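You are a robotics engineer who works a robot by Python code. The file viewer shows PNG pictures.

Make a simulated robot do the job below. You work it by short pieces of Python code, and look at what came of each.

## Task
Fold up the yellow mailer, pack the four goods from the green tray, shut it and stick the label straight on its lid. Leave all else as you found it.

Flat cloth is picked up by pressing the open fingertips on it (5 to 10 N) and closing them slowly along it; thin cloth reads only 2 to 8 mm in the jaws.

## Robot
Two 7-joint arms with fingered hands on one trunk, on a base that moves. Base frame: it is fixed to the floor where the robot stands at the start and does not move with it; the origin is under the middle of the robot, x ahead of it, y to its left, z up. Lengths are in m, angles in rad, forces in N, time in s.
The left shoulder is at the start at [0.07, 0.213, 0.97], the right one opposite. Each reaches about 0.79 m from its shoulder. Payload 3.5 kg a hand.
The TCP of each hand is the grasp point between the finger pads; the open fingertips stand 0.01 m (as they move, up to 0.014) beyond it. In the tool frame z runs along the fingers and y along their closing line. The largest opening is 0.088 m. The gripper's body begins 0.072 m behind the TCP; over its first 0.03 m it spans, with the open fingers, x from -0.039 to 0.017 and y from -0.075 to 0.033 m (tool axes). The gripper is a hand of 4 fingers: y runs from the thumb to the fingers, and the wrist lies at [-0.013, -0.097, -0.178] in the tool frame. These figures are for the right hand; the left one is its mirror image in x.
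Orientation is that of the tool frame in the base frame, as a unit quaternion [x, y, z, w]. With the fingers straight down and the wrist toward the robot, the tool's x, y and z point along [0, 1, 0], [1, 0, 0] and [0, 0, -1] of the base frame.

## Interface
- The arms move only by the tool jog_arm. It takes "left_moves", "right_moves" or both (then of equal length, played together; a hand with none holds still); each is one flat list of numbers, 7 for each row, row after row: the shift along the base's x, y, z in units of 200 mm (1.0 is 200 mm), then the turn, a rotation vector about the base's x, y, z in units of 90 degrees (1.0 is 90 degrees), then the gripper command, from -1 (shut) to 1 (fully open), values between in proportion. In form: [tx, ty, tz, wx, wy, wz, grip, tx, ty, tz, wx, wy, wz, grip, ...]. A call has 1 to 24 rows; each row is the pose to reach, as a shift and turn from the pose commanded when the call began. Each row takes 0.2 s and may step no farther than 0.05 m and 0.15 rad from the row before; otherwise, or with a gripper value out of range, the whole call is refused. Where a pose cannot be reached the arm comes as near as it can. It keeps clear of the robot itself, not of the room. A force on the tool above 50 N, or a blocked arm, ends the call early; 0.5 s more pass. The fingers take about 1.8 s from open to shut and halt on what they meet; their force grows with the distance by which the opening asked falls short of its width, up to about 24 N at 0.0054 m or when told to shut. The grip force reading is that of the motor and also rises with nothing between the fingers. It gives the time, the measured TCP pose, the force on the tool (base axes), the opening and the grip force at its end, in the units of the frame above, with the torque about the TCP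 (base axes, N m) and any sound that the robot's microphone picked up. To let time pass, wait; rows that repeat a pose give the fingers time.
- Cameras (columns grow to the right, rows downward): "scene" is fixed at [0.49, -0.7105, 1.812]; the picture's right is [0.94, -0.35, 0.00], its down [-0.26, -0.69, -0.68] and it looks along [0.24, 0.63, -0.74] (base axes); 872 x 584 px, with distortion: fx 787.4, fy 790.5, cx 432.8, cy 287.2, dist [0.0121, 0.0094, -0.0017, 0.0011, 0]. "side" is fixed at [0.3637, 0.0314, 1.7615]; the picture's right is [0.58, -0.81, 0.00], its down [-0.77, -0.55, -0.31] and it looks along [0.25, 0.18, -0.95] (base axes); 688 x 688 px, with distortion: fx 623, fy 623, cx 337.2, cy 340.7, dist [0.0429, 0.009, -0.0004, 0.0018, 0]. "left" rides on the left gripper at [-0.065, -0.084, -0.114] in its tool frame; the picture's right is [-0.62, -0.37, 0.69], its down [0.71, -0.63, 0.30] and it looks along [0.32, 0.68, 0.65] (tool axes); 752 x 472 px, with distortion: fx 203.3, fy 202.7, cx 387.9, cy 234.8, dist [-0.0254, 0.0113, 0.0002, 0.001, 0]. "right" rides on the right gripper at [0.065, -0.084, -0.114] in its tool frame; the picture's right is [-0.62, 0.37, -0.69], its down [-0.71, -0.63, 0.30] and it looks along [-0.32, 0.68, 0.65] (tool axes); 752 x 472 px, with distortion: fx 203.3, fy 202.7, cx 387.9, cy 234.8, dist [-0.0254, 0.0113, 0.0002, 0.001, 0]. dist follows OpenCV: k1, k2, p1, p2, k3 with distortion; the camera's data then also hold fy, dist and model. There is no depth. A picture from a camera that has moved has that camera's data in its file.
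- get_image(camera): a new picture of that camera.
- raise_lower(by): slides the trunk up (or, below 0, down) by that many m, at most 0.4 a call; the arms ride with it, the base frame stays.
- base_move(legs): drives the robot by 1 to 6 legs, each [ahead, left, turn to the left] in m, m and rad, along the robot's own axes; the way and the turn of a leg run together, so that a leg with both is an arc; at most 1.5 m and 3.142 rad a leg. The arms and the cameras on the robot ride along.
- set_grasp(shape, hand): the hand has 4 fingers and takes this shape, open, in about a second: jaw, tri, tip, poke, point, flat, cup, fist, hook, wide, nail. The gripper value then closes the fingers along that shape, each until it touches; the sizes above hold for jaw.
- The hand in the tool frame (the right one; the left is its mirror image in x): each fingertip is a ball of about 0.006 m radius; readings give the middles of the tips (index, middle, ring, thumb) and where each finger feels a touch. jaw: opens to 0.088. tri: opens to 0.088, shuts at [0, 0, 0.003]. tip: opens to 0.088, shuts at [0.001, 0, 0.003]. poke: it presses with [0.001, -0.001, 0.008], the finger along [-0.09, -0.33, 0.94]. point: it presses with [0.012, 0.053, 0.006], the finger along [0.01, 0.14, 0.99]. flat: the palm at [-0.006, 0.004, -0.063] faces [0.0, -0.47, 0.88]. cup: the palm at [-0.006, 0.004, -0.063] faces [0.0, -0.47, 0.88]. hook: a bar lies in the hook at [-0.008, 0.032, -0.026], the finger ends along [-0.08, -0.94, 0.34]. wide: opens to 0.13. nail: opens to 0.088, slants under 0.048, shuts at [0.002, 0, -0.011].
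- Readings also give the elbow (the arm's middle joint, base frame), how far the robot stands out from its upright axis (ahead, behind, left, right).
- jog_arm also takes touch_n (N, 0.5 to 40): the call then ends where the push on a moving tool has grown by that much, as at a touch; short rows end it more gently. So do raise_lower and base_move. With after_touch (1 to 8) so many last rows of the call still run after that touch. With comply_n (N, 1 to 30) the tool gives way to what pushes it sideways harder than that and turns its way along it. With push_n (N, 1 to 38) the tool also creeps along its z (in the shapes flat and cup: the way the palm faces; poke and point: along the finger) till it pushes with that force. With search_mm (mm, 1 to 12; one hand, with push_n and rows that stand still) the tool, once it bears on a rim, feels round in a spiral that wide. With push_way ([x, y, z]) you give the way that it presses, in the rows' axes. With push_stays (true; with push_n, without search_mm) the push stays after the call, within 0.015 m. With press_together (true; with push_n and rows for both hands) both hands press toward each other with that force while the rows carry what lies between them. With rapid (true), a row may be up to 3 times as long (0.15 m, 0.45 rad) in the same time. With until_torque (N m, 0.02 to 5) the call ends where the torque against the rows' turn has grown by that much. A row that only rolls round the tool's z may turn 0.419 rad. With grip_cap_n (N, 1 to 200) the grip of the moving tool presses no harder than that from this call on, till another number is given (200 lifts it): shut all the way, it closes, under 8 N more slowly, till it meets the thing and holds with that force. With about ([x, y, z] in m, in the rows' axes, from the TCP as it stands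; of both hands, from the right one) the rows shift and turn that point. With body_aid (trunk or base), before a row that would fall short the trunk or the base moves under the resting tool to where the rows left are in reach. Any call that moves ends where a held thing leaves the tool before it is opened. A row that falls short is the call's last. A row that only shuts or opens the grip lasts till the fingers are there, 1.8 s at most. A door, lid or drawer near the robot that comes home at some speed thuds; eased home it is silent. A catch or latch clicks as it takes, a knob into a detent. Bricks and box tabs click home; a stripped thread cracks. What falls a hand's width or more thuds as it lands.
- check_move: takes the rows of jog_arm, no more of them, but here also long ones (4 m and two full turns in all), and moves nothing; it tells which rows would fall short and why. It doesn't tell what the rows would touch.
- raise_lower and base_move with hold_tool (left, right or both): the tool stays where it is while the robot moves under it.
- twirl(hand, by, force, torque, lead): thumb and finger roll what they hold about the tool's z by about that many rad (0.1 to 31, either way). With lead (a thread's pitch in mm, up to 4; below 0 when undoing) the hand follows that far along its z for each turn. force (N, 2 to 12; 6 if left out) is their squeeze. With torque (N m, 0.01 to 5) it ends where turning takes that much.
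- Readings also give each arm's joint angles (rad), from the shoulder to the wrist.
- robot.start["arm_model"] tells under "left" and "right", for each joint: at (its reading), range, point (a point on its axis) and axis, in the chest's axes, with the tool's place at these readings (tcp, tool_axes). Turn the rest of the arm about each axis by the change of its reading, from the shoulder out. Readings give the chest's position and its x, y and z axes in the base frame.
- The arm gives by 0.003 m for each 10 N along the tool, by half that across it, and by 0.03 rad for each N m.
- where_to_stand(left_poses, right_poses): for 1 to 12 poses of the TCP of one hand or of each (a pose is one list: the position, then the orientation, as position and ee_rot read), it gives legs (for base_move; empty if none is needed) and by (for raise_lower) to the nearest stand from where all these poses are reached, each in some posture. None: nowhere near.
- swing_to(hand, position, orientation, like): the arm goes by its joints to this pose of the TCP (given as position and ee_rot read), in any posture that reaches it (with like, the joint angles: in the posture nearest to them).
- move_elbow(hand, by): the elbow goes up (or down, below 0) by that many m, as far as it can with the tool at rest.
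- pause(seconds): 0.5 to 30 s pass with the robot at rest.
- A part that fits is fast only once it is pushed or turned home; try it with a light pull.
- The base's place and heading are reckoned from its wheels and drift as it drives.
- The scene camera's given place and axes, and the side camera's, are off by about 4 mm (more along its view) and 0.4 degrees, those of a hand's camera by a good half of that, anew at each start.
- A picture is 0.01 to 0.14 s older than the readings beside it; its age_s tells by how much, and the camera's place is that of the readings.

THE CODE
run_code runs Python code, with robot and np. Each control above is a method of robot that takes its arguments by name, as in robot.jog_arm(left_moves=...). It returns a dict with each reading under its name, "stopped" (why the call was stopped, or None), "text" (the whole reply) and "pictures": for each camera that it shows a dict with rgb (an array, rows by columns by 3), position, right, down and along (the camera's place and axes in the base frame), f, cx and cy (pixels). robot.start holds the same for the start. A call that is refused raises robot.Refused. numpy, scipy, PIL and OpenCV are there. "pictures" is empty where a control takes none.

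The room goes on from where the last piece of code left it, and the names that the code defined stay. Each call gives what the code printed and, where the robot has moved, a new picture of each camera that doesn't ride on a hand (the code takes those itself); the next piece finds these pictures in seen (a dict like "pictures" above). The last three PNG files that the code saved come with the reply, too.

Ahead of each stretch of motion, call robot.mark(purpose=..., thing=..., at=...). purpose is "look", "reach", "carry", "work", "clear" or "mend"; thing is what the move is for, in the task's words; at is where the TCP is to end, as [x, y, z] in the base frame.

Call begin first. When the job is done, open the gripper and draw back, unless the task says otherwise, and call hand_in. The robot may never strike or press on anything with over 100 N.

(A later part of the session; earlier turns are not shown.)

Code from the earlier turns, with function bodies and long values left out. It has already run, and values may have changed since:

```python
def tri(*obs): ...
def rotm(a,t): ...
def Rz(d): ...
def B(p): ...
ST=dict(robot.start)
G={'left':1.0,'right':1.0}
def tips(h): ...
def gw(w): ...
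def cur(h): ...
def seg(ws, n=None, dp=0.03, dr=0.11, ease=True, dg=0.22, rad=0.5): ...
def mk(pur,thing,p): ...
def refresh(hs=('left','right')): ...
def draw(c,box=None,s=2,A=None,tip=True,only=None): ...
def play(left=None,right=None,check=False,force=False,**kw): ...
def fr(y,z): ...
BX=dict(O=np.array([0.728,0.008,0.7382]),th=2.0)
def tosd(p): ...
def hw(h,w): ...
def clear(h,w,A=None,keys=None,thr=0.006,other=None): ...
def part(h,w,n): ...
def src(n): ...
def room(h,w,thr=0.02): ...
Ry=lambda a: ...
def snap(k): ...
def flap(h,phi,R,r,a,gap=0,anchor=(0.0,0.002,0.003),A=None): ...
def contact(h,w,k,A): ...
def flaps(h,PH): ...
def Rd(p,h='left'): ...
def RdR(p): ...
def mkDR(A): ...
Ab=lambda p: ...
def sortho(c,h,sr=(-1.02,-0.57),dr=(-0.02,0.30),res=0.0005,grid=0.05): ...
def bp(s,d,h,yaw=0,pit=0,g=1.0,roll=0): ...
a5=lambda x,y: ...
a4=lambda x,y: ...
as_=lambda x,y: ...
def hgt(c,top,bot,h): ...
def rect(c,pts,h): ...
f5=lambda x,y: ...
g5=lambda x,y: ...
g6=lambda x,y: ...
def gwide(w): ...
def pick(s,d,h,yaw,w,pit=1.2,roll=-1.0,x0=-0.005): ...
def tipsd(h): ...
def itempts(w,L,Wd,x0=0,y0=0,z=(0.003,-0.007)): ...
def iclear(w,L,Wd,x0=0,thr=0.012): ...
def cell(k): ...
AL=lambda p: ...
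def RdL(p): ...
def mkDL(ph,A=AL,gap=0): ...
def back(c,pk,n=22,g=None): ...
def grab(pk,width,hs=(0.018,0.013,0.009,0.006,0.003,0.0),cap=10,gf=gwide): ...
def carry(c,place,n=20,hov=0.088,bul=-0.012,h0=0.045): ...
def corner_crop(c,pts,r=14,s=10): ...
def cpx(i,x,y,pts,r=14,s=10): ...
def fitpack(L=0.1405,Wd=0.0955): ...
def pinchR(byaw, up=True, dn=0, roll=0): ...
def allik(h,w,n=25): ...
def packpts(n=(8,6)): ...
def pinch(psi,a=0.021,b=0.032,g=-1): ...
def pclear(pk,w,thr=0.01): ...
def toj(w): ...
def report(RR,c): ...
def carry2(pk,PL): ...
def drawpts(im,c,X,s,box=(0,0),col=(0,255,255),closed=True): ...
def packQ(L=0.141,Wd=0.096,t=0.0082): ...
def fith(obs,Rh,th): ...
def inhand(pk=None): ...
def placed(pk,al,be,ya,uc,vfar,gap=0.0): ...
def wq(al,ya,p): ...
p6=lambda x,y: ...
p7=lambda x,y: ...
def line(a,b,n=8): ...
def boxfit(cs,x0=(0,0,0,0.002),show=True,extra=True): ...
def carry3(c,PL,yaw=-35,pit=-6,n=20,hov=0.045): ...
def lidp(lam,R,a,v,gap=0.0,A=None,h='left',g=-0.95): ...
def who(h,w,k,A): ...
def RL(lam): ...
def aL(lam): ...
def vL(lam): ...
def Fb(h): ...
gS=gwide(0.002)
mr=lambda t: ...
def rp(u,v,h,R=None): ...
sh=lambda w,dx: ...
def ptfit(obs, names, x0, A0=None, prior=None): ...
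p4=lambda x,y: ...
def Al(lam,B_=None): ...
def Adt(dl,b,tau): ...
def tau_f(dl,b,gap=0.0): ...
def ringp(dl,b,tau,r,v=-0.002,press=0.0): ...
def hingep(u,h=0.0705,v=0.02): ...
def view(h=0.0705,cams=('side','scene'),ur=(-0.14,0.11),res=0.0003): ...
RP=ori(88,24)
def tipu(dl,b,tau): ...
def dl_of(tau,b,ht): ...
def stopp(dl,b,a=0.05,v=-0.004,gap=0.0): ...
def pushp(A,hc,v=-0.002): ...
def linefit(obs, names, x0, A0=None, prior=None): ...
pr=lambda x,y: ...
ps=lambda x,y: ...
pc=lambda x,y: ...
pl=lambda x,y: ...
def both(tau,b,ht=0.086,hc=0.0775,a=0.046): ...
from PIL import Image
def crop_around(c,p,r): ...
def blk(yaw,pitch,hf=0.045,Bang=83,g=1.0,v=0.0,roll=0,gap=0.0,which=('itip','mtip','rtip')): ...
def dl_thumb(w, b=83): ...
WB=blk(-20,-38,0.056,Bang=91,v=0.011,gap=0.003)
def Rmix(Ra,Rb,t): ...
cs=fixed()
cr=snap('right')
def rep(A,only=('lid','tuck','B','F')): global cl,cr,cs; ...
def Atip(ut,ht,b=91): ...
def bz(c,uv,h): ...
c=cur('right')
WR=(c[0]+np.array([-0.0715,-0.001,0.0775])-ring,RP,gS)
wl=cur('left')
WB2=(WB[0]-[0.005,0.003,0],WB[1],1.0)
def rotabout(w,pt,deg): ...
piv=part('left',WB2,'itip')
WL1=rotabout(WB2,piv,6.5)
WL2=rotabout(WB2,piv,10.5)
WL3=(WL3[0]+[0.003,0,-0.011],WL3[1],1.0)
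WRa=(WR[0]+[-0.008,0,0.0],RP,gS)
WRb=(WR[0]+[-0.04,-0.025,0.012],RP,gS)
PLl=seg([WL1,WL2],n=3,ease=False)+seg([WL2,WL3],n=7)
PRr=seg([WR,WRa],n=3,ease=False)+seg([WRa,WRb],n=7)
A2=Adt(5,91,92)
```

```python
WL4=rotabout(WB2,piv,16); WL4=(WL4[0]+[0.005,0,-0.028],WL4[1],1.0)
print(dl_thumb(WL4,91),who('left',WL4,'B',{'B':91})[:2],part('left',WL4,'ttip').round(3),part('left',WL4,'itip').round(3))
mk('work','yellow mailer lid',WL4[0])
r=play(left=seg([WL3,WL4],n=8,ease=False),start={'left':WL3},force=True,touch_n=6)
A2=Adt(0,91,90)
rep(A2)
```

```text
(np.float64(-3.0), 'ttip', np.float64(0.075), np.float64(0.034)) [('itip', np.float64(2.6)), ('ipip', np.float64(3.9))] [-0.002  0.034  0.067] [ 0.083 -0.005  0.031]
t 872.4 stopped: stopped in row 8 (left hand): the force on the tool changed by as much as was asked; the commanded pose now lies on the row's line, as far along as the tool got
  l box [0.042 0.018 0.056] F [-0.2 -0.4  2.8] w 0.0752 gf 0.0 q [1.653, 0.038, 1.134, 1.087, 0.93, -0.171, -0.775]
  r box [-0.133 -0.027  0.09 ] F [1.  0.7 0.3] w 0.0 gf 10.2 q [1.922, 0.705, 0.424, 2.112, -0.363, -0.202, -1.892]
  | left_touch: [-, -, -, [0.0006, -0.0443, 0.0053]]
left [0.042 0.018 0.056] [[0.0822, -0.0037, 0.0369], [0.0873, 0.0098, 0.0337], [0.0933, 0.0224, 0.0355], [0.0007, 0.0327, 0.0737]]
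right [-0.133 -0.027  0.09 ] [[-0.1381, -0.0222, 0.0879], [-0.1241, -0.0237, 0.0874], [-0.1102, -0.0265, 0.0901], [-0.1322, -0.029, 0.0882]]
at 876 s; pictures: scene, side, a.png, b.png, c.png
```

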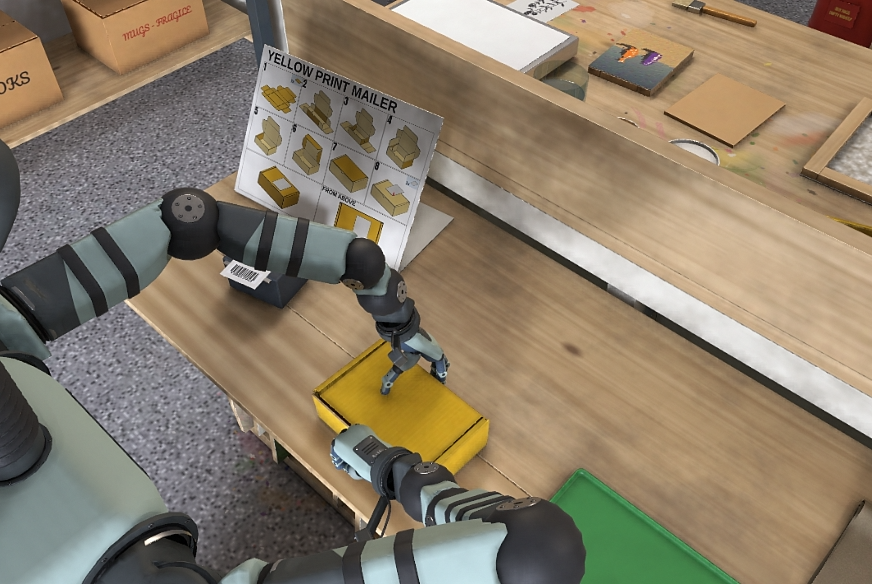

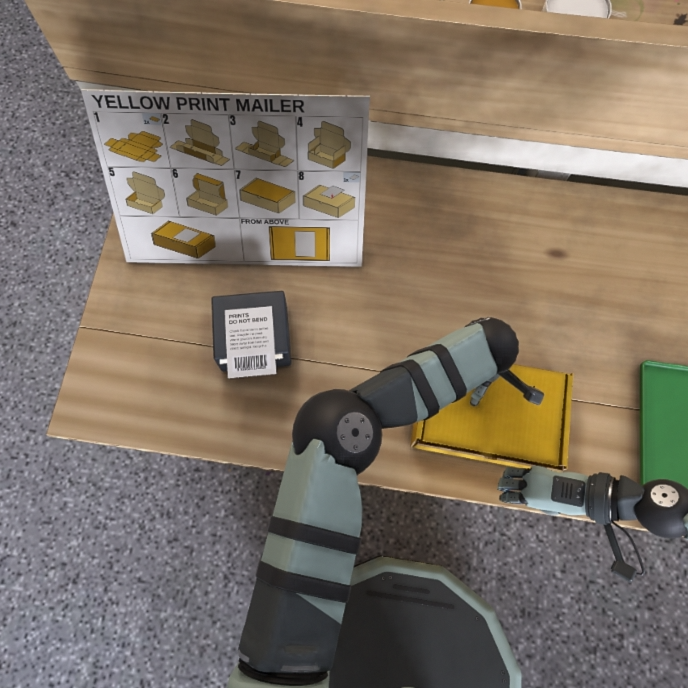

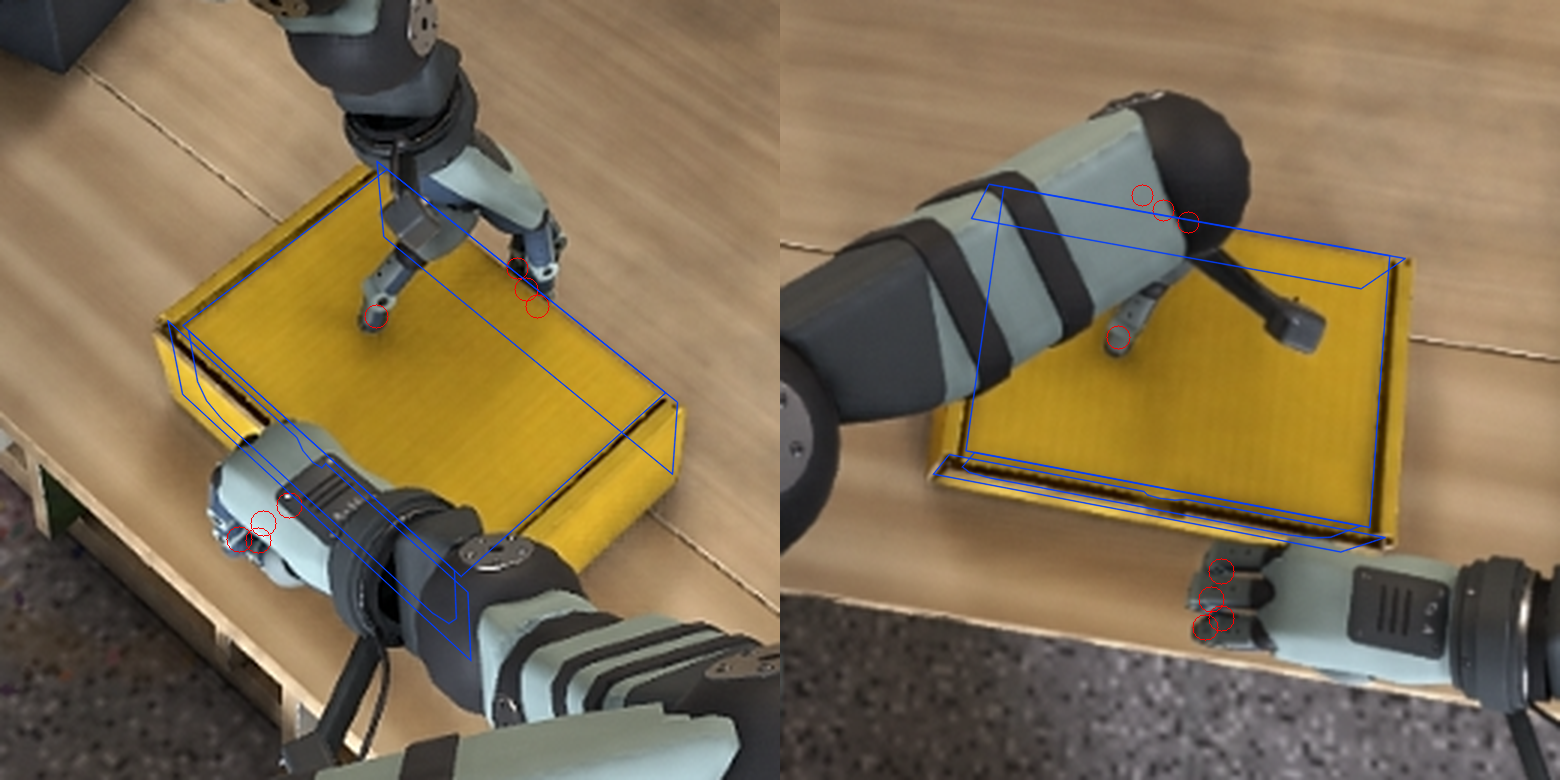

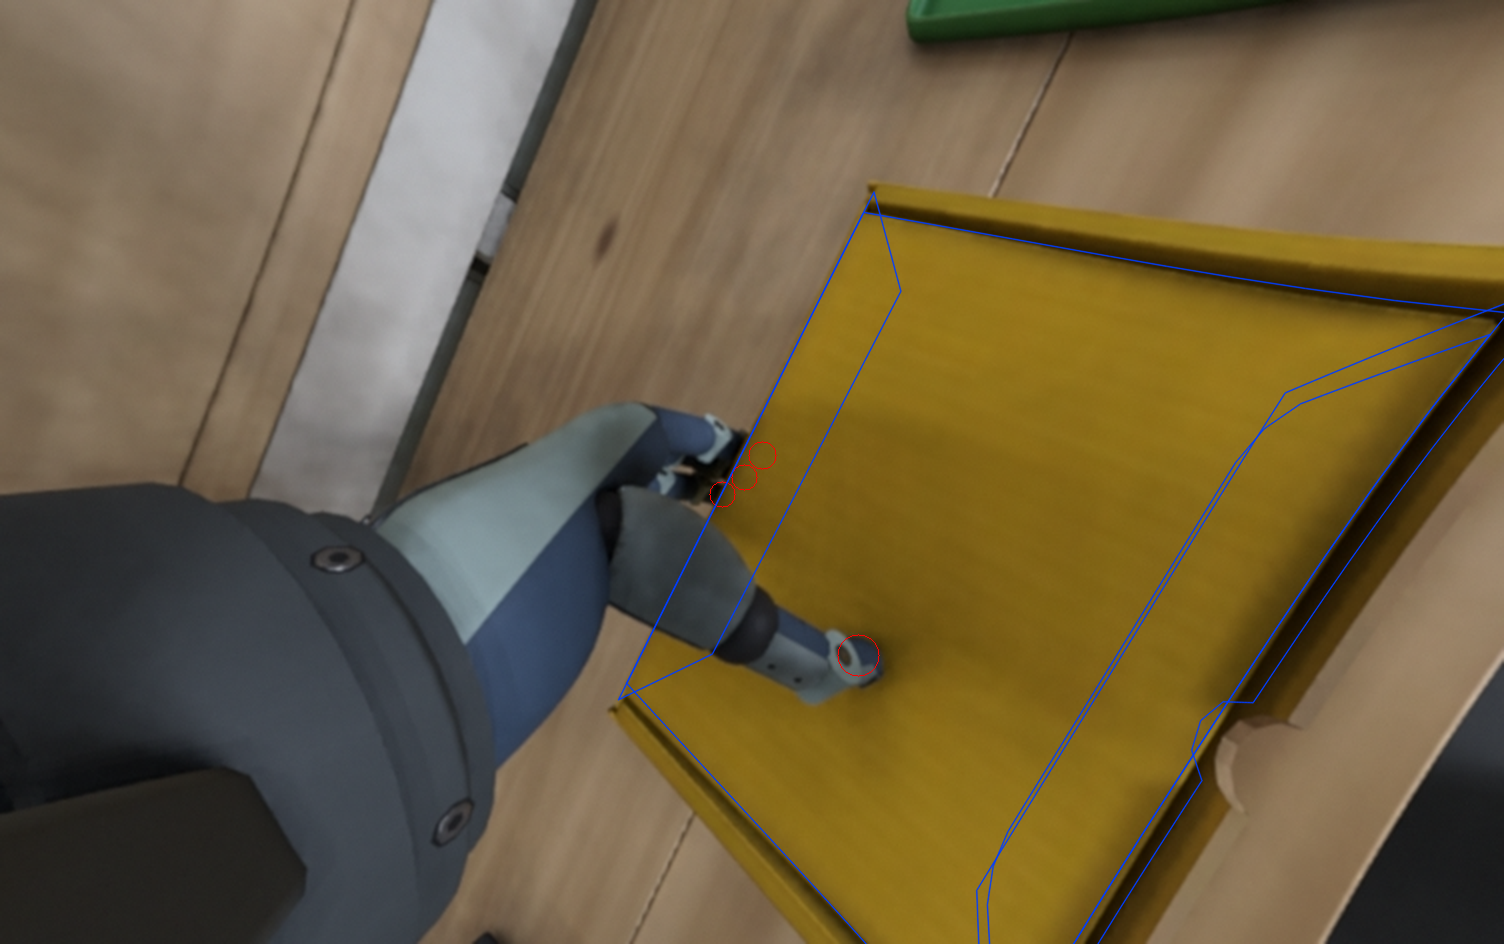

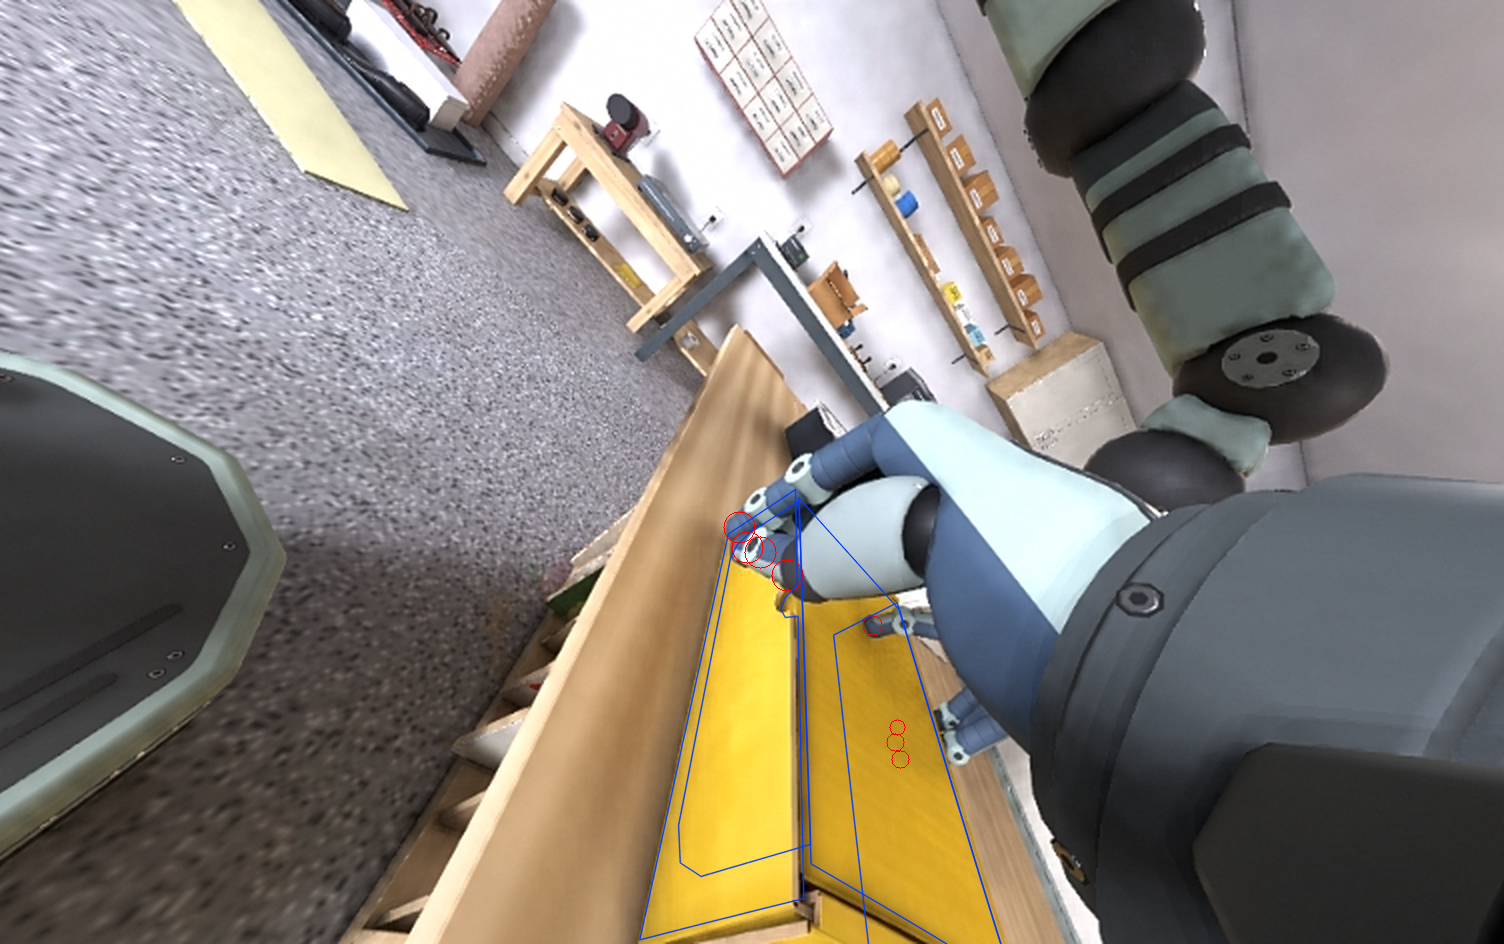

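```python
src('sortho'); src('pinchR'); src('fork'); src('sd'); src('tri'); src('fr')
def zoom(c,box,s): 
    im=Image.fromarray(c['rgb']).crop(box); return np.array(im.resize((int(im.width*s),int(im.height*s)),Image.LANCZOS))
Image.fromarray(zoom(cs['side'],(195,280,305,390),8)).save('a.png')
Image.fromarray(zoom(cs['scene'],(205,215,325,315),8)).save('b.png')
Image.fromarray(zoom(cs['side'],(225,160,375,270),8)).save('c.png')
```

```text
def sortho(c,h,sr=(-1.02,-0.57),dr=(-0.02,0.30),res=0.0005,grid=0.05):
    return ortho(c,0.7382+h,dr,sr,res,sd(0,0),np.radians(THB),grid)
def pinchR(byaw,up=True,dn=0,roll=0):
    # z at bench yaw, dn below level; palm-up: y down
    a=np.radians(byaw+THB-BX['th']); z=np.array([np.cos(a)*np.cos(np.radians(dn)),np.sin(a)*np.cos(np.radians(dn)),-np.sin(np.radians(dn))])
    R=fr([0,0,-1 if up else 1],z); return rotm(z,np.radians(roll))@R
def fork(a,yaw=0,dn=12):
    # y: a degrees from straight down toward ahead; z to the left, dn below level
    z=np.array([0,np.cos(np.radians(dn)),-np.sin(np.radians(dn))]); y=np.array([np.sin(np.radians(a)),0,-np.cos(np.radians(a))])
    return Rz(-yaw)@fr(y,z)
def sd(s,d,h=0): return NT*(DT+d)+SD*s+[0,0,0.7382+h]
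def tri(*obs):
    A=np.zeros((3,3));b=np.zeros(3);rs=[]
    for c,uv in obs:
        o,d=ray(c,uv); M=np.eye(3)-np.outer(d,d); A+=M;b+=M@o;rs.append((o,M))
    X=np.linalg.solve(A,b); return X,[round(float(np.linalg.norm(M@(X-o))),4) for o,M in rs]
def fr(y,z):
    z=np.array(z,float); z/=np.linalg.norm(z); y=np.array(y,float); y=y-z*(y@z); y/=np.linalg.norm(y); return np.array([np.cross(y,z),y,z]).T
at 876 s; pictures: a.png, b.png, c.png
```

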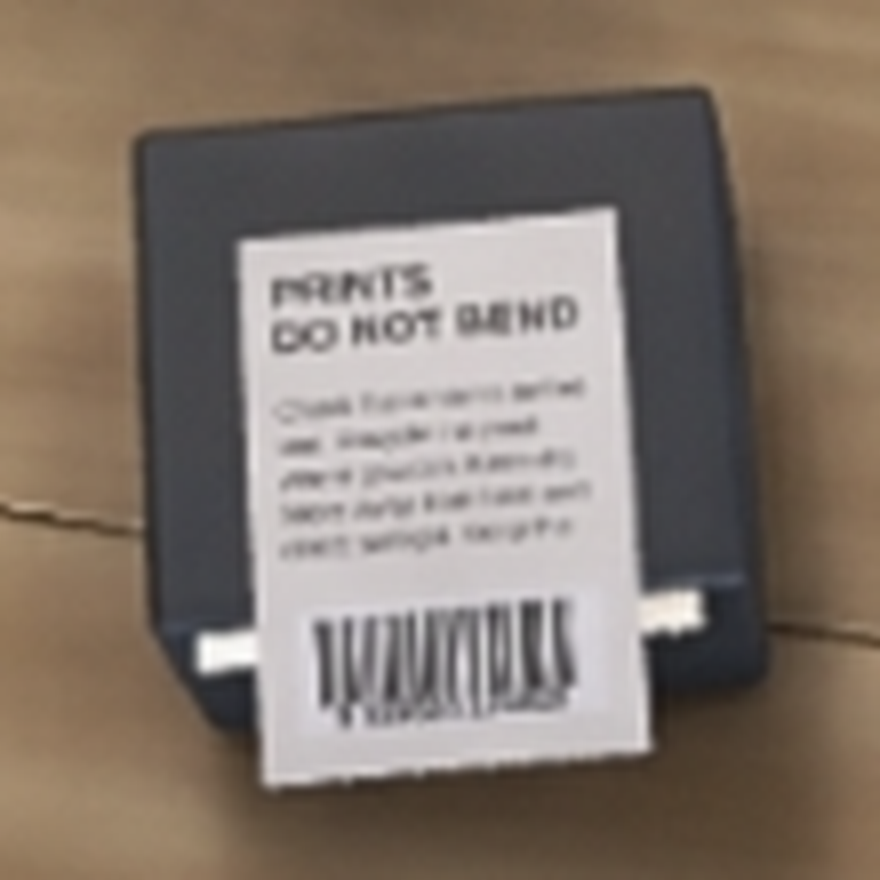

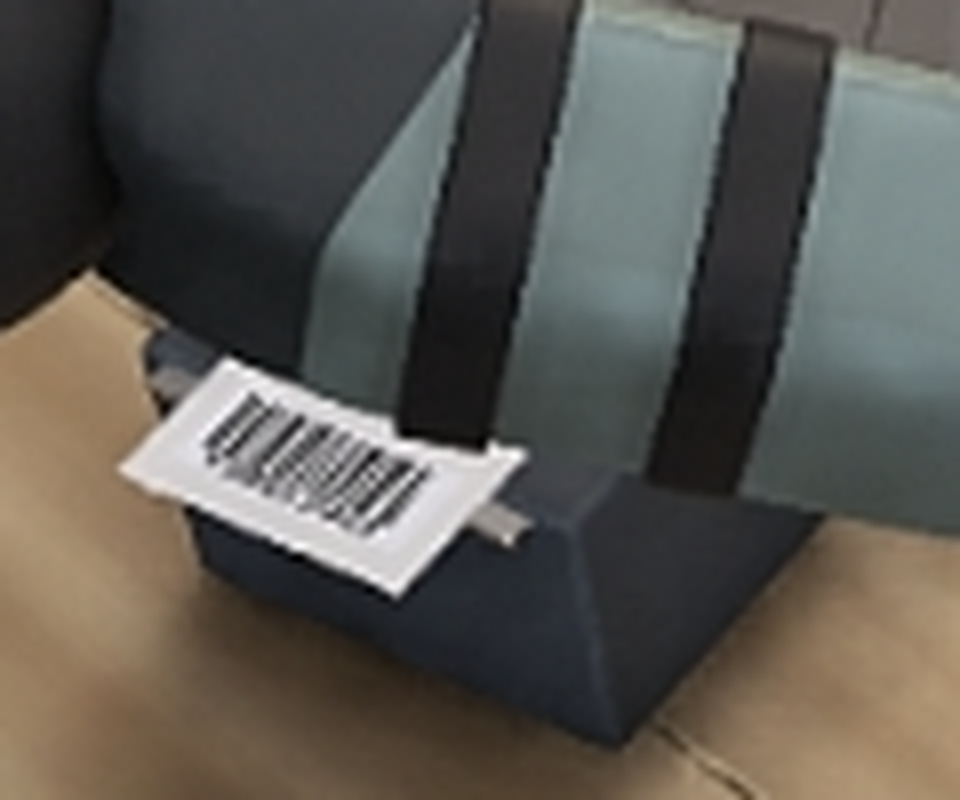

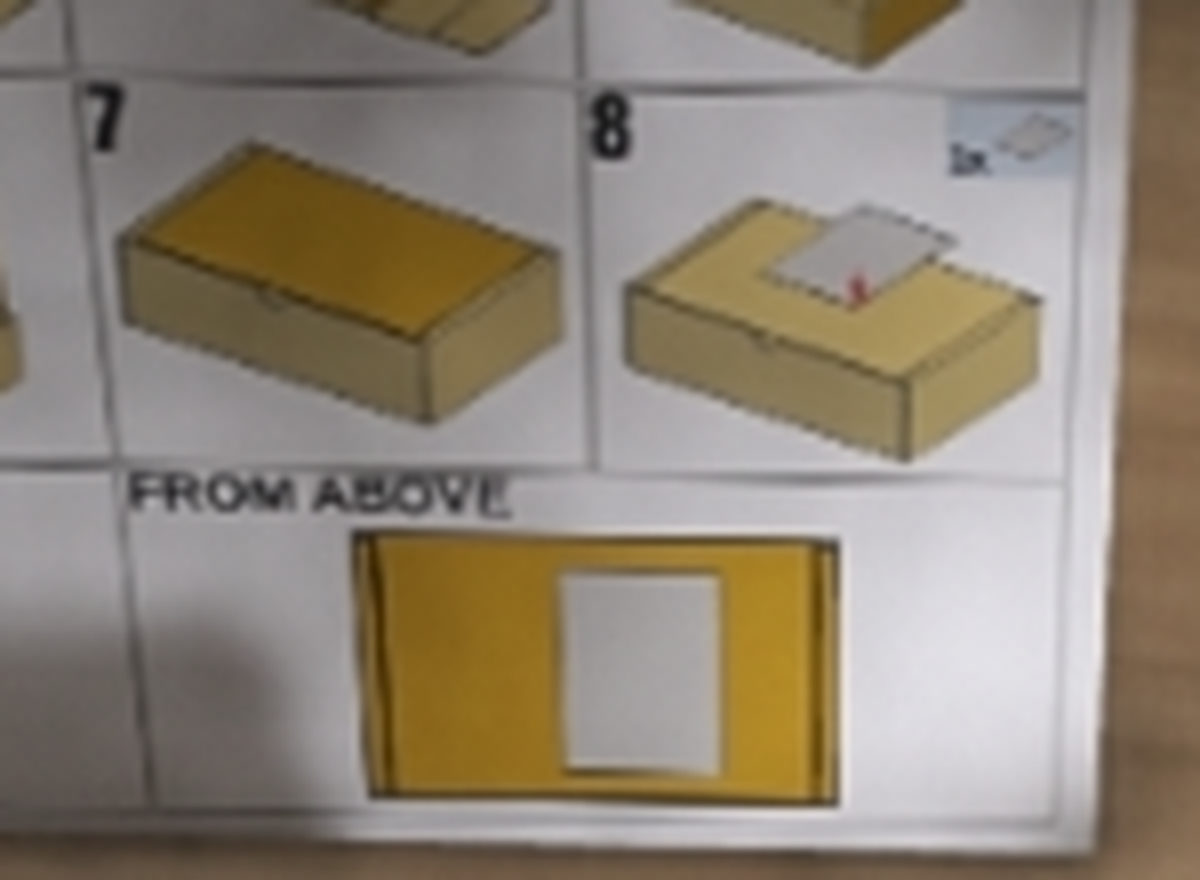

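```python
def zp(x,y,o,s=8): return np.array([x/s+o[0]-0.5,y/s+o[1]-0.5])
so=(195,280); sc=(205,215)
for nm,a,b in(('BL',(264,788),(118,470)),('BR',(654,750),(398,598)),('barR',(704,628),(512,549)),('barL',(198,674),(145,383)),('dispR',(745,578),(572,525))):
    X,e=tri((cs['side'],zp(*a,so)),(cs['scene'],zp(*b,sc))); print(nm,B(X).round(4),tosd(X).round(4),e)
for h in(0.072,0.076,0.08):
    C=np.array([bz(cs['side'],zp(x,y,so),h) for x,y in((237,241),(615,208),(654,750),(264,788))])
    print(h,C.tolist(),[round(np.linalg.norm(C[i]-C[(i+1)%4]),4) for i in range(4)],np.degrees(np.arctan2(*(C[0]+C[1]-C[2]-C[3])[[1,0]])))
print([bz(cs['side'],zp(x,y,so),0.072).tolist() for x,y in((135,135),(712,88),(745,580),(157,628))])
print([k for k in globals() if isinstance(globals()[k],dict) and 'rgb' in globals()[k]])
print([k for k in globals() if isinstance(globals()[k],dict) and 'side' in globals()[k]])
```

```text
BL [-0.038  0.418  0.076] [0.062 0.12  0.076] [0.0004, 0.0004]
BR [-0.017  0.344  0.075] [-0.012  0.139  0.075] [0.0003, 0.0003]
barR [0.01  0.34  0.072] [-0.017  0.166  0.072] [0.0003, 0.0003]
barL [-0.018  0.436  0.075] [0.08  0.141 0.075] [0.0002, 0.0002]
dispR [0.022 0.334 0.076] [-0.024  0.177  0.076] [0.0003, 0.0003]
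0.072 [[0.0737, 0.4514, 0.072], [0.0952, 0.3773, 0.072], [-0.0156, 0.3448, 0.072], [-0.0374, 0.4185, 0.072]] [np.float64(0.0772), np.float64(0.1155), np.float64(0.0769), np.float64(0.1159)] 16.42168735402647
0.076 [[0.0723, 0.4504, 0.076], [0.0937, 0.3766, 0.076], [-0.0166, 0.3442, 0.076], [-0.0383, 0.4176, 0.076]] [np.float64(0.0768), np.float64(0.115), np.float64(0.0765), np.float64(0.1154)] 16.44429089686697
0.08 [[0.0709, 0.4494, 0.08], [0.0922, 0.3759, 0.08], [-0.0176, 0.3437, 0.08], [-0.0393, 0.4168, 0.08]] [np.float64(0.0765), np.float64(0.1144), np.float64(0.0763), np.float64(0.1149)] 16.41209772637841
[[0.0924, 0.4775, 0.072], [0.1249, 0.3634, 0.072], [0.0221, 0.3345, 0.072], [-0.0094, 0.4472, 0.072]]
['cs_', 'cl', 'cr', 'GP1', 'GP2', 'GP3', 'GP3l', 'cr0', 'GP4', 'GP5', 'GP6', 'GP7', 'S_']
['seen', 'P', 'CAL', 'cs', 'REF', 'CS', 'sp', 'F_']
at 876 s; pictures: none, as the robot has not moved
```

```python
src('jpath'); src('fkb')
LY=16.43; LE=np.array([-0.0275,0.381,0.0755]); LA=np.array([np.cos(np.radians(LY)),np.sin(np.radians(LY)),0])
def handR(yaw,up=True):
    return fr([0,0,-1 if up else 1],[np.cos(np.radians(yaw)),np.sin(np.radians(yaw)),0])
g0=gw(0.0)
def layT(th,vc=-0.02,hl=0.0705):
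    # label frame (origin near-edge middle) with far edge on the lid, tilted th
    Rl=rotm([0,1,0],np.radians(th)); far=np.array([0.0565,vc,hl]); return Rl,far-Rl@np.array([0.115,0,0])
for up_ in(True,False):
  for rel in(0,-20,-40):
    Rg=handR(LY+rel,up_); pg=LE+LA*0.012-Rg@np.array([0,0,0.003])
    Rrel=Rz(LY).T@Rg; prel=Rz(LY).T@(pg-LE)
    for th in np.arange(5,35,0.5):
        Rl,pl=layT(th); w=(pl+Rl@prel,Rl@Rrel,gw(0.004))
        if not clear('left',w,Adt(0,91,90),keys=['lid','F'],thr=0.001): break
    print('up',up_,'rel',rel,'tilt',th,w[0].round(3),clear('left',(pg,Rg,gw(0.03)),keys=['lid'],thr=0.01),room('left',(pg,Rg,gw(0.03)),0.008))
    print('   pick',[np.round(q,2).tolist() for q in allik('left',(pg,Rg,0),12)])
    print('   lay ',[np.round(q,2).tolist() for q in allik('left',w,12)])
```

```text
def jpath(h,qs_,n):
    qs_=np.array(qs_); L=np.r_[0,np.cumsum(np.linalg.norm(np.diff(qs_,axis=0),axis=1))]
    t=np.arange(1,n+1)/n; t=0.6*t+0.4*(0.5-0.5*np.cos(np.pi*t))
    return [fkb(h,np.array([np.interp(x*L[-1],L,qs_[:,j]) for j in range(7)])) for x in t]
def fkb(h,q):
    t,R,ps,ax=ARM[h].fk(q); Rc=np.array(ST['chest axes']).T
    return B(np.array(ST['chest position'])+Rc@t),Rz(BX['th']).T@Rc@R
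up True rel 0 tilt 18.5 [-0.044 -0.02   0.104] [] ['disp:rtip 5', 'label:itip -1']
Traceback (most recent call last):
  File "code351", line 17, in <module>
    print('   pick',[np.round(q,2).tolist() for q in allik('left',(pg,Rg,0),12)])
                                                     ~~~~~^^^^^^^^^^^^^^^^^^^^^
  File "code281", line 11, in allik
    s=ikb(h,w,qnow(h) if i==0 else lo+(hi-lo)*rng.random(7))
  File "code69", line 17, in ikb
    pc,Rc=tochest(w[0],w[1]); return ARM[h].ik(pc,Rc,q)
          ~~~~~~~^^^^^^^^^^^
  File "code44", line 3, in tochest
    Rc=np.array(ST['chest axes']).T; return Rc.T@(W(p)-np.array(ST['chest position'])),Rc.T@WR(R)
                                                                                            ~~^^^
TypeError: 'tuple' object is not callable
at 876 s; pictures: none, as the robot has not moved
```

```python
src('rows'); 
def WR(R): return Rz(BX['th'])@R
for up_ in(True,False):
  for rel in(0,-20,-40):
    Rg=handR(LY+rel,up_); pg=LE+LA*0.012-Rg@np.array([0,0,0.003])
    Rrel=Rz(LY).T@Rg; prel=Rz(LY).T@(pg-LE)
    for th in np.arange(5,35,0.5):
        Rl,pl=layT(th); w=(pl+Rl@prel,Rl@Rrel,gw(0.004))
        if not clear('left',w,Adt(0,91,90),keys=['lid','F'],thr=0.001): break
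    print('up',up_,'rel',rel,'tilt',th,w[0].round(3),clear('left',(pg,Rg,gw(0.03)),keys=['lid'],thr=0.01),room('left',(pg,Rg,gw(0.03)),0.008))
    print('   pick',[np.round(q,2).tolist() for q in allik('left',(pg,Rg,0),12)])
    print('   lay ',[np.round(q,2).tolist() for q in allik('left',w,12)])
X,r_,N=hw('left',(np.zeros(3),np.eye(3),gw(0.002)))
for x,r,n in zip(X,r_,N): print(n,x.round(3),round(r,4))
```

```text
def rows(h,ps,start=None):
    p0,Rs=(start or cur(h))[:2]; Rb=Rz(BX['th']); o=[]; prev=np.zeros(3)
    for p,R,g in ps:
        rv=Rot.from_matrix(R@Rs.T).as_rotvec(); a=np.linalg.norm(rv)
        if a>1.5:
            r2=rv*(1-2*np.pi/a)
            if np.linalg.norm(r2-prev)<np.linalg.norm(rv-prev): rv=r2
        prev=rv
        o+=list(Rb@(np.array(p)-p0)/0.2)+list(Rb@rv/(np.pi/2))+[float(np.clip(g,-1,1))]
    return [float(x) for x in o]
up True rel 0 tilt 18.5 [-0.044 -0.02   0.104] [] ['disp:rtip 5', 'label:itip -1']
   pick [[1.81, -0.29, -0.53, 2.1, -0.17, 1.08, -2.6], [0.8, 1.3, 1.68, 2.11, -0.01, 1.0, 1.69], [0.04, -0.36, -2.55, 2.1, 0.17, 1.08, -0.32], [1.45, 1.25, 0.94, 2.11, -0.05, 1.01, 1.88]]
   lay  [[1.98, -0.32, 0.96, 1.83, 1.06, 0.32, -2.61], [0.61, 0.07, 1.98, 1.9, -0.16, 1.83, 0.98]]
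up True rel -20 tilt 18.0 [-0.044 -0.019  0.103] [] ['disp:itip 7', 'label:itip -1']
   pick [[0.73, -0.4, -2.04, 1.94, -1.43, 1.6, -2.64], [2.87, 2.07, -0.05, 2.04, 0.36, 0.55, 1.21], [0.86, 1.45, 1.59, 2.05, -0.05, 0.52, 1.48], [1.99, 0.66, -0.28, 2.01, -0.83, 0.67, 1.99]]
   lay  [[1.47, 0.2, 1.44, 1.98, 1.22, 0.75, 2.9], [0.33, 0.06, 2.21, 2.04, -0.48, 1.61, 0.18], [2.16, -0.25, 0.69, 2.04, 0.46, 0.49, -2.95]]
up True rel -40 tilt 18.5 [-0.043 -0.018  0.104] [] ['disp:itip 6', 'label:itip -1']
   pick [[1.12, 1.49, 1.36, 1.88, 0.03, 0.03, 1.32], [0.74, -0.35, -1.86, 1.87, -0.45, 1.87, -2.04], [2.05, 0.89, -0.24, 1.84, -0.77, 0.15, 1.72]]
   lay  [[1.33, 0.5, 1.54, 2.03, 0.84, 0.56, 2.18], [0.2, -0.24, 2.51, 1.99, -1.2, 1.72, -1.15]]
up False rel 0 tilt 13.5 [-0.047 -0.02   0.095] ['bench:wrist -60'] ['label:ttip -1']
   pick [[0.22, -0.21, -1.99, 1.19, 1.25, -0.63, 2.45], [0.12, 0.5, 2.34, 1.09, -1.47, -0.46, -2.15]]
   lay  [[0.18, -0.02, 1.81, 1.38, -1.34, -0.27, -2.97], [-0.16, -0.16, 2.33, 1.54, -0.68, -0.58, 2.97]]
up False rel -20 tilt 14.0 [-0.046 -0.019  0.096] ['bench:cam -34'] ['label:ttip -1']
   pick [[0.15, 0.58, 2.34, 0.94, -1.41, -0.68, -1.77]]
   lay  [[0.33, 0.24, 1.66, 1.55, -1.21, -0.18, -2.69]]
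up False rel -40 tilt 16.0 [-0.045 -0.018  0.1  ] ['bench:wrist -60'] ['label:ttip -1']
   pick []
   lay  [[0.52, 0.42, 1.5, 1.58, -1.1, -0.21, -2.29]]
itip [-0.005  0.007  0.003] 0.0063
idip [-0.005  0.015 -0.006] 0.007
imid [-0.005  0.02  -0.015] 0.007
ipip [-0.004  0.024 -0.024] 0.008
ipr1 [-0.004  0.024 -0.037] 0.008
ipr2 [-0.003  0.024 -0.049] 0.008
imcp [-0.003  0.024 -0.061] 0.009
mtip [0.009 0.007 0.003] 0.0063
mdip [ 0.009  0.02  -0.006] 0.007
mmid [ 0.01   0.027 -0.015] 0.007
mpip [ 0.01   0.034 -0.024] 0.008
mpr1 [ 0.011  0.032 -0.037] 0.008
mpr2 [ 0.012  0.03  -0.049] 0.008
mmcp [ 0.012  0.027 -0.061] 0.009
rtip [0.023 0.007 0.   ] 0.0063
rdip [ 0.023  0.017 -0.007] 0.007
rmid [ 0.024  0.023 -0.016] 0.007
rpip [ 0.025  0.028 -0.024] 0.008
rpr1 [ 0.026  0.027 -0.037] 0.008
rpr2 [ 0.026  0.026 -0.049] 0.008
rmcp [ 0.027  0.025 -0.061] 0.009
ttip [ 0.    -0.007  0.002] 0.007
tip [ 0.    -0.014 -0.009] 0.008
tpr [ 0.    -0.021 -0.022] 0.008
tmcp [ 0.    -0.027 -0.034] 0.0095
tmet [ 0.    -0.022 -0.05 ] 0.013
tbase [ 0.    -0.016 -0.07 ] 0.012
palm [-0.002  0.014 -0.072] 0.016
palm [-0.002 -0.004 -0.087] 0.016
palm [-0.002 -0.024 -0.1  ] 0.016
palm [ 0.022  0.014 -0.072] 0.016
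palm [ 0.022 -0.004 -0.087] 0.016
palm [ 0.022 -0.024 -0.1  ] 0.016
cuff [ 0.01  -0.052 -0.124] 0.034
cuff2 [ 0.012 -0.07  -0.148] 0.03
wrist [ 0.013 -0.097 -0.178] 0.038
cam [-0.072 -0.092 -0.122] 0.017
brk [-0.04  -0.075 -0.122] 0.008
at 876 s; pictures: none, as the robot has not moved
```

```python
c=cur('left'); 
WU=(c[0]+[0.003,0,0.018],c[1],1.0)
mk('clear','yellow mailer lid',WU[0])
r=play(left=seg([(c[0],c[1],1.0),WU],n=4))
rep(Adt(0,91,90))
i1=zoom(cs['scene'],crop_around(cs['scene'],(-0.0,0,0.06),110),4); i2=zoom(cs['side'],crop_around(cs['side'],(-0.0,0,0.06),110),4)
Image.fromarray(np.hstack([i1,i2])).save('a.png')
```

```text
Traceback (most recent call last):
  File "code45", line 13, in play
    return _play(left=left,right=right,**kw)
  File "code12", line 36, in play
    r=upd(robot.jog_arm(**a,**kw),show)
  File "code23", line 20, in upd
    else: refresh((h,))
          ~~~~~~~^^^^^^
  File "code23", line 9, in refresh
    RELS.append((h,)+rel(c,ST[h+'_position'],ST[h+'_ee_rot']))
                     ~~~^^^^^^^^^^^^^^^^^^^^^^^^^^^^^^^^^^^^^
TypeError: 'int' object is not callable
at 880 s; pictures: scene, side
```

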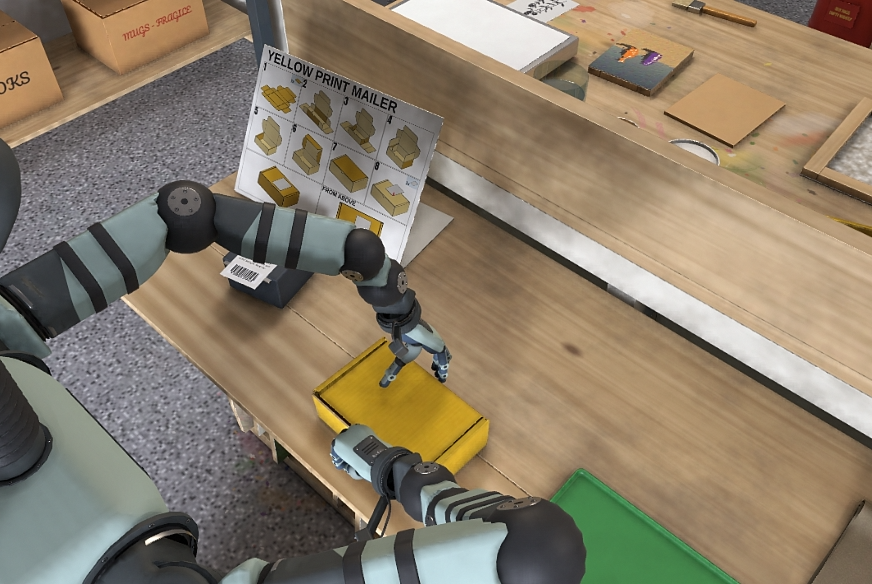

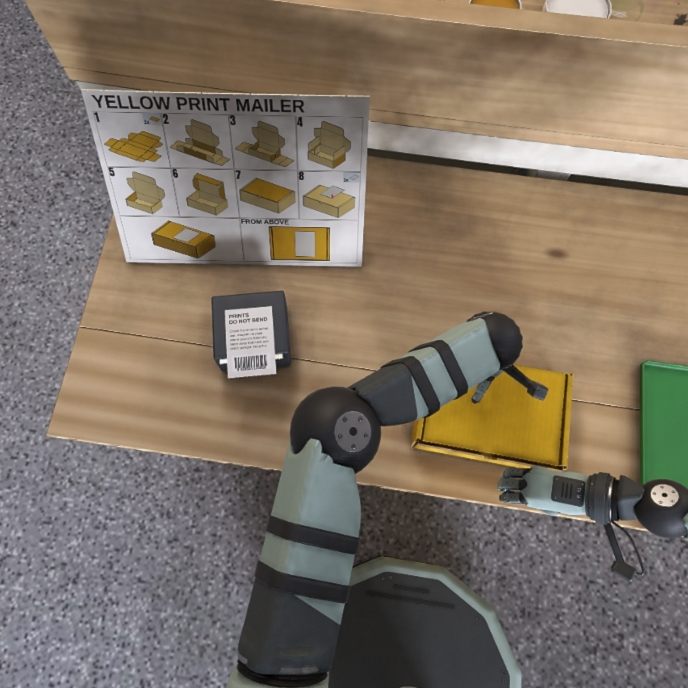

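```python
import linecache, ast, re
src('cell')
defs={}
for i in range(1,360):
    try: t=''.join(linecache.getlines('code%d'%i))
    except Exception: t=''
    if not t: continue
    try: tr=ast.parse(t)
    except Exception: continue
    for n in tr.body:
        if isinstance(n,ast.FunctionDef): defs[n.name]=(i,ast.get_source_segment(t,n))
        if isinstance(n,ast.Assign) and isinstance(n.value,ast.Lambda) and isinstance(n.targets[0],ast.Name): defs[n.targets[0].id]=(i,ast.get_source_segment(t,n))
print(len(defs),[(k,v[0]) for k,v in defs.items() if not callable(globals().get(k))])
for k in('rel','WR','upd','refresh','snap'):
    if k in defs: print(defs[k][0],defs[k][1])
```

```text
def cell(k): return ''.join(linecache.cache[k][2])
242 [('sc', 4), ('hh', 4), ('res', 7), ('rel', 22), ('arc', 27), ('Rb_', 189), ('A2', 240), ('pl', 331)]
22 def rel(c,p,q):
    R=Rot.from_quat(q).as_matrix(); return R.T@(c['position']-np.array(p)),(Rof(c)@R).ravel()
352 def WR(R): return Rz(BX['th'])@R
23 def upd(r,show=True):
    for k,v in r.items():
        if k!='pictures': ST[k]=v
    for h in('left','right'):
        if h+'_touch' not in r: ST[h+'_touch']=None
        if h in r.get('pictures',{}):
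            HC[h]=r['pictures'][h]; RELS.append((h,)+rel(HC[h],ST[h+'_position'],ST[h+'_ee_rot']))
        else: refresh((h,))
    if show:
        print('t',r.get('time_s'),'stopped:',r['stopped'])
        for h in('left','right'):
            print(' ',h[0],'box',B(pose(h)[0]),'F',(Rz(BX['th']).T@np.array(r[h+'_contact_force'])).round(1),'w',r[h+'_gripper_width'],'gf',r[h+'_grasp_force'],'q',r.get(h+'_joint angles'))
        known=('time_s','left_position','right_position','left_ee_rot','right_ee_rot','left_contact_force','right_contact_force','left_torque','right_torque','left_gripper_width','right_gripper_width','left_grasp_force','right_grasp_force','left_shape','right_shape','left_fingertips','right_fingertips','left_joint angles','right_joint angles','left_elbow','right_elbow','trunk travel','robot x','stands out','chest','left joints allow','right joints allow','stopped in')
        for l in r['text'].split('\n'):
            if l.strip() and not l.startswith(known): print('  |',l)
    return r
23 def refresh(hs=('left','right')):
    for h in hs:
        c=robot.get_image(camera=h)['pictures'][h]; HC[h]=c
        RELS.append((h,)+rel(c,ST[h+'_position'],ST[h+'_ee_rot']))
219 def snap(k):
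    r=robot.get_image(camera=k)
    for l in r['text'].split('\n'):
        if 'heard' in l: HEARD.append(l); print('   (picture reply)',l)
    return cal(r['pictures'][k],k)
at 880 s; pictures: none, as the robot has not moved
```

```python
exec(defs['rel'][1]); print(defs['sc'][1]); print(defs['pl'][1][:200]); print([k for k,v in defs.items() if re.search(r'\b(sc|pl|A2)\(',v[1]) and k not in('sc','pl','A2')])
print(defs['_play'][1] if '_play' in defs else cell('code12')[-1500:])
print(ST['time_s'],ST['left_contact_force'],ST.get('left_touch'),G,cur('left')[0],tips('left').round(4))
refresh()
rep(Adt(0,91,90))
i1=zoom(cs['scene'],crop_around(cs['scene'],(-0.0,0,0.06),110),4); i2=zoom(cs['side'],crop_around(cs['side'],(-0.0,0,0.06),110),4)
Image.fromarray(np.hstack([i1,i2])).save('a.png')
```

```text
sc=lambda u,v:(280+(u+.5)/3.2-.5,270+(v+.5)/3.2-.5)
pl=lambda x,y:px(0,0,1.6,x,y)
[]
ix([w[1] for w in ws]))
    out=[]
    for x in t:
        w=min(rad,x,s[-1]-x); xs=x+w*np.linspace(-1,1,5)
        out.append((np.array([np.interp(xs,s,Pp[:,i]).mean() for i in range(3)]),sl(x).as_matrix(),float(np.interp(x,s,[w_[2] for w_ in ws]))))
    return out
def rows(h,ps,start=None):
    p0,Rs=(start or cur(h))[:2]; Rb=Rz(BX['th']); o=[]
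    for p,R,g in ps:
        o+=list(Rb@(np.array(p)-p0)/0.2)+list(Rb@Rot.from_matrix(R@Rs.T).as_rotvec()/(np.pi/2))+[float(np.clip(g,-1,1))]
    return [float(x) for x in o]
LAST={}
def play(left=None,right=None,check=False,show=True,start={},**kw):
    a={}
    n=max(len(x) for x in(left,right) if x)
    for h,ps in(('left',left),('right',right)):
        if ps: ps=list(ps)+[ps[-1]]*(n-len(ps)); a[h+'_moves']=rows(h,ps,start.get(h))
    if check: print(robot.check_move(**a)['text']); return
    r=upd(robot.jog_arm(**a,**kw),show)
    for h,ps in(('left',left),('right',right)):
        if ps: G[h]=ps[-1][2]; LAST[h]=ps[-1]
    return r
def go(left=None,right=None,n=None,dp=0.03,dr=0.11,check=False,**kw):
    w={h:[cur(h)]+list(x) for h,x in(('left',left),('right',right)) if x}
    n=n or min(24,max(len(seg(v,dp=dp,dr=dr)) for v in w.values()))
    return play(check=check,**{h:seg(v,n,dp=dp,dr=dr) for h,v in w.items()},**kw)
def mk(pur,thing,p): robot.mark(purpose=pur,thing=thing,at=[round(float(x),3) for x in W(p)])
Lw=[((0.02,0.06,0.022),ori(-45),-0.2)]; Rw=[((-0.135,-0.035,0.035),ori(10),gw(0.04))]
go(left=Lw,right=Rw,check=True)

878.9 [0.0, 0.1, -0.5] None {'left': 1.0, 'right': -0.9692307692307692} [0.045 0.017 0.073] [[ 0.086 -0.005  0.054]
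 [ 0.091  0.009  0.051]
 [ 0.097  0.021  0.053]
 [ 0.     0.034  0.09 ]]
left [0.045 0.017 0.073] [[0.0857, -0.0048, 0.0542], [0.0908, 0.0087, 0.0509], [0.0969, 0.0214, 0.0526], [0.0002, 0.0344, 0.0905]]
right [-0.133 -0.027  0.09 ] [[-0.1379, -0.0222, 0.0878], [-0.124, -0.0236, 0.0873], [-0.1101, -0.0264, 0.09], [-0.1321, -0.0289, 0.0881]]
at 884 s; pictures: b.png, c.png, a.png
```

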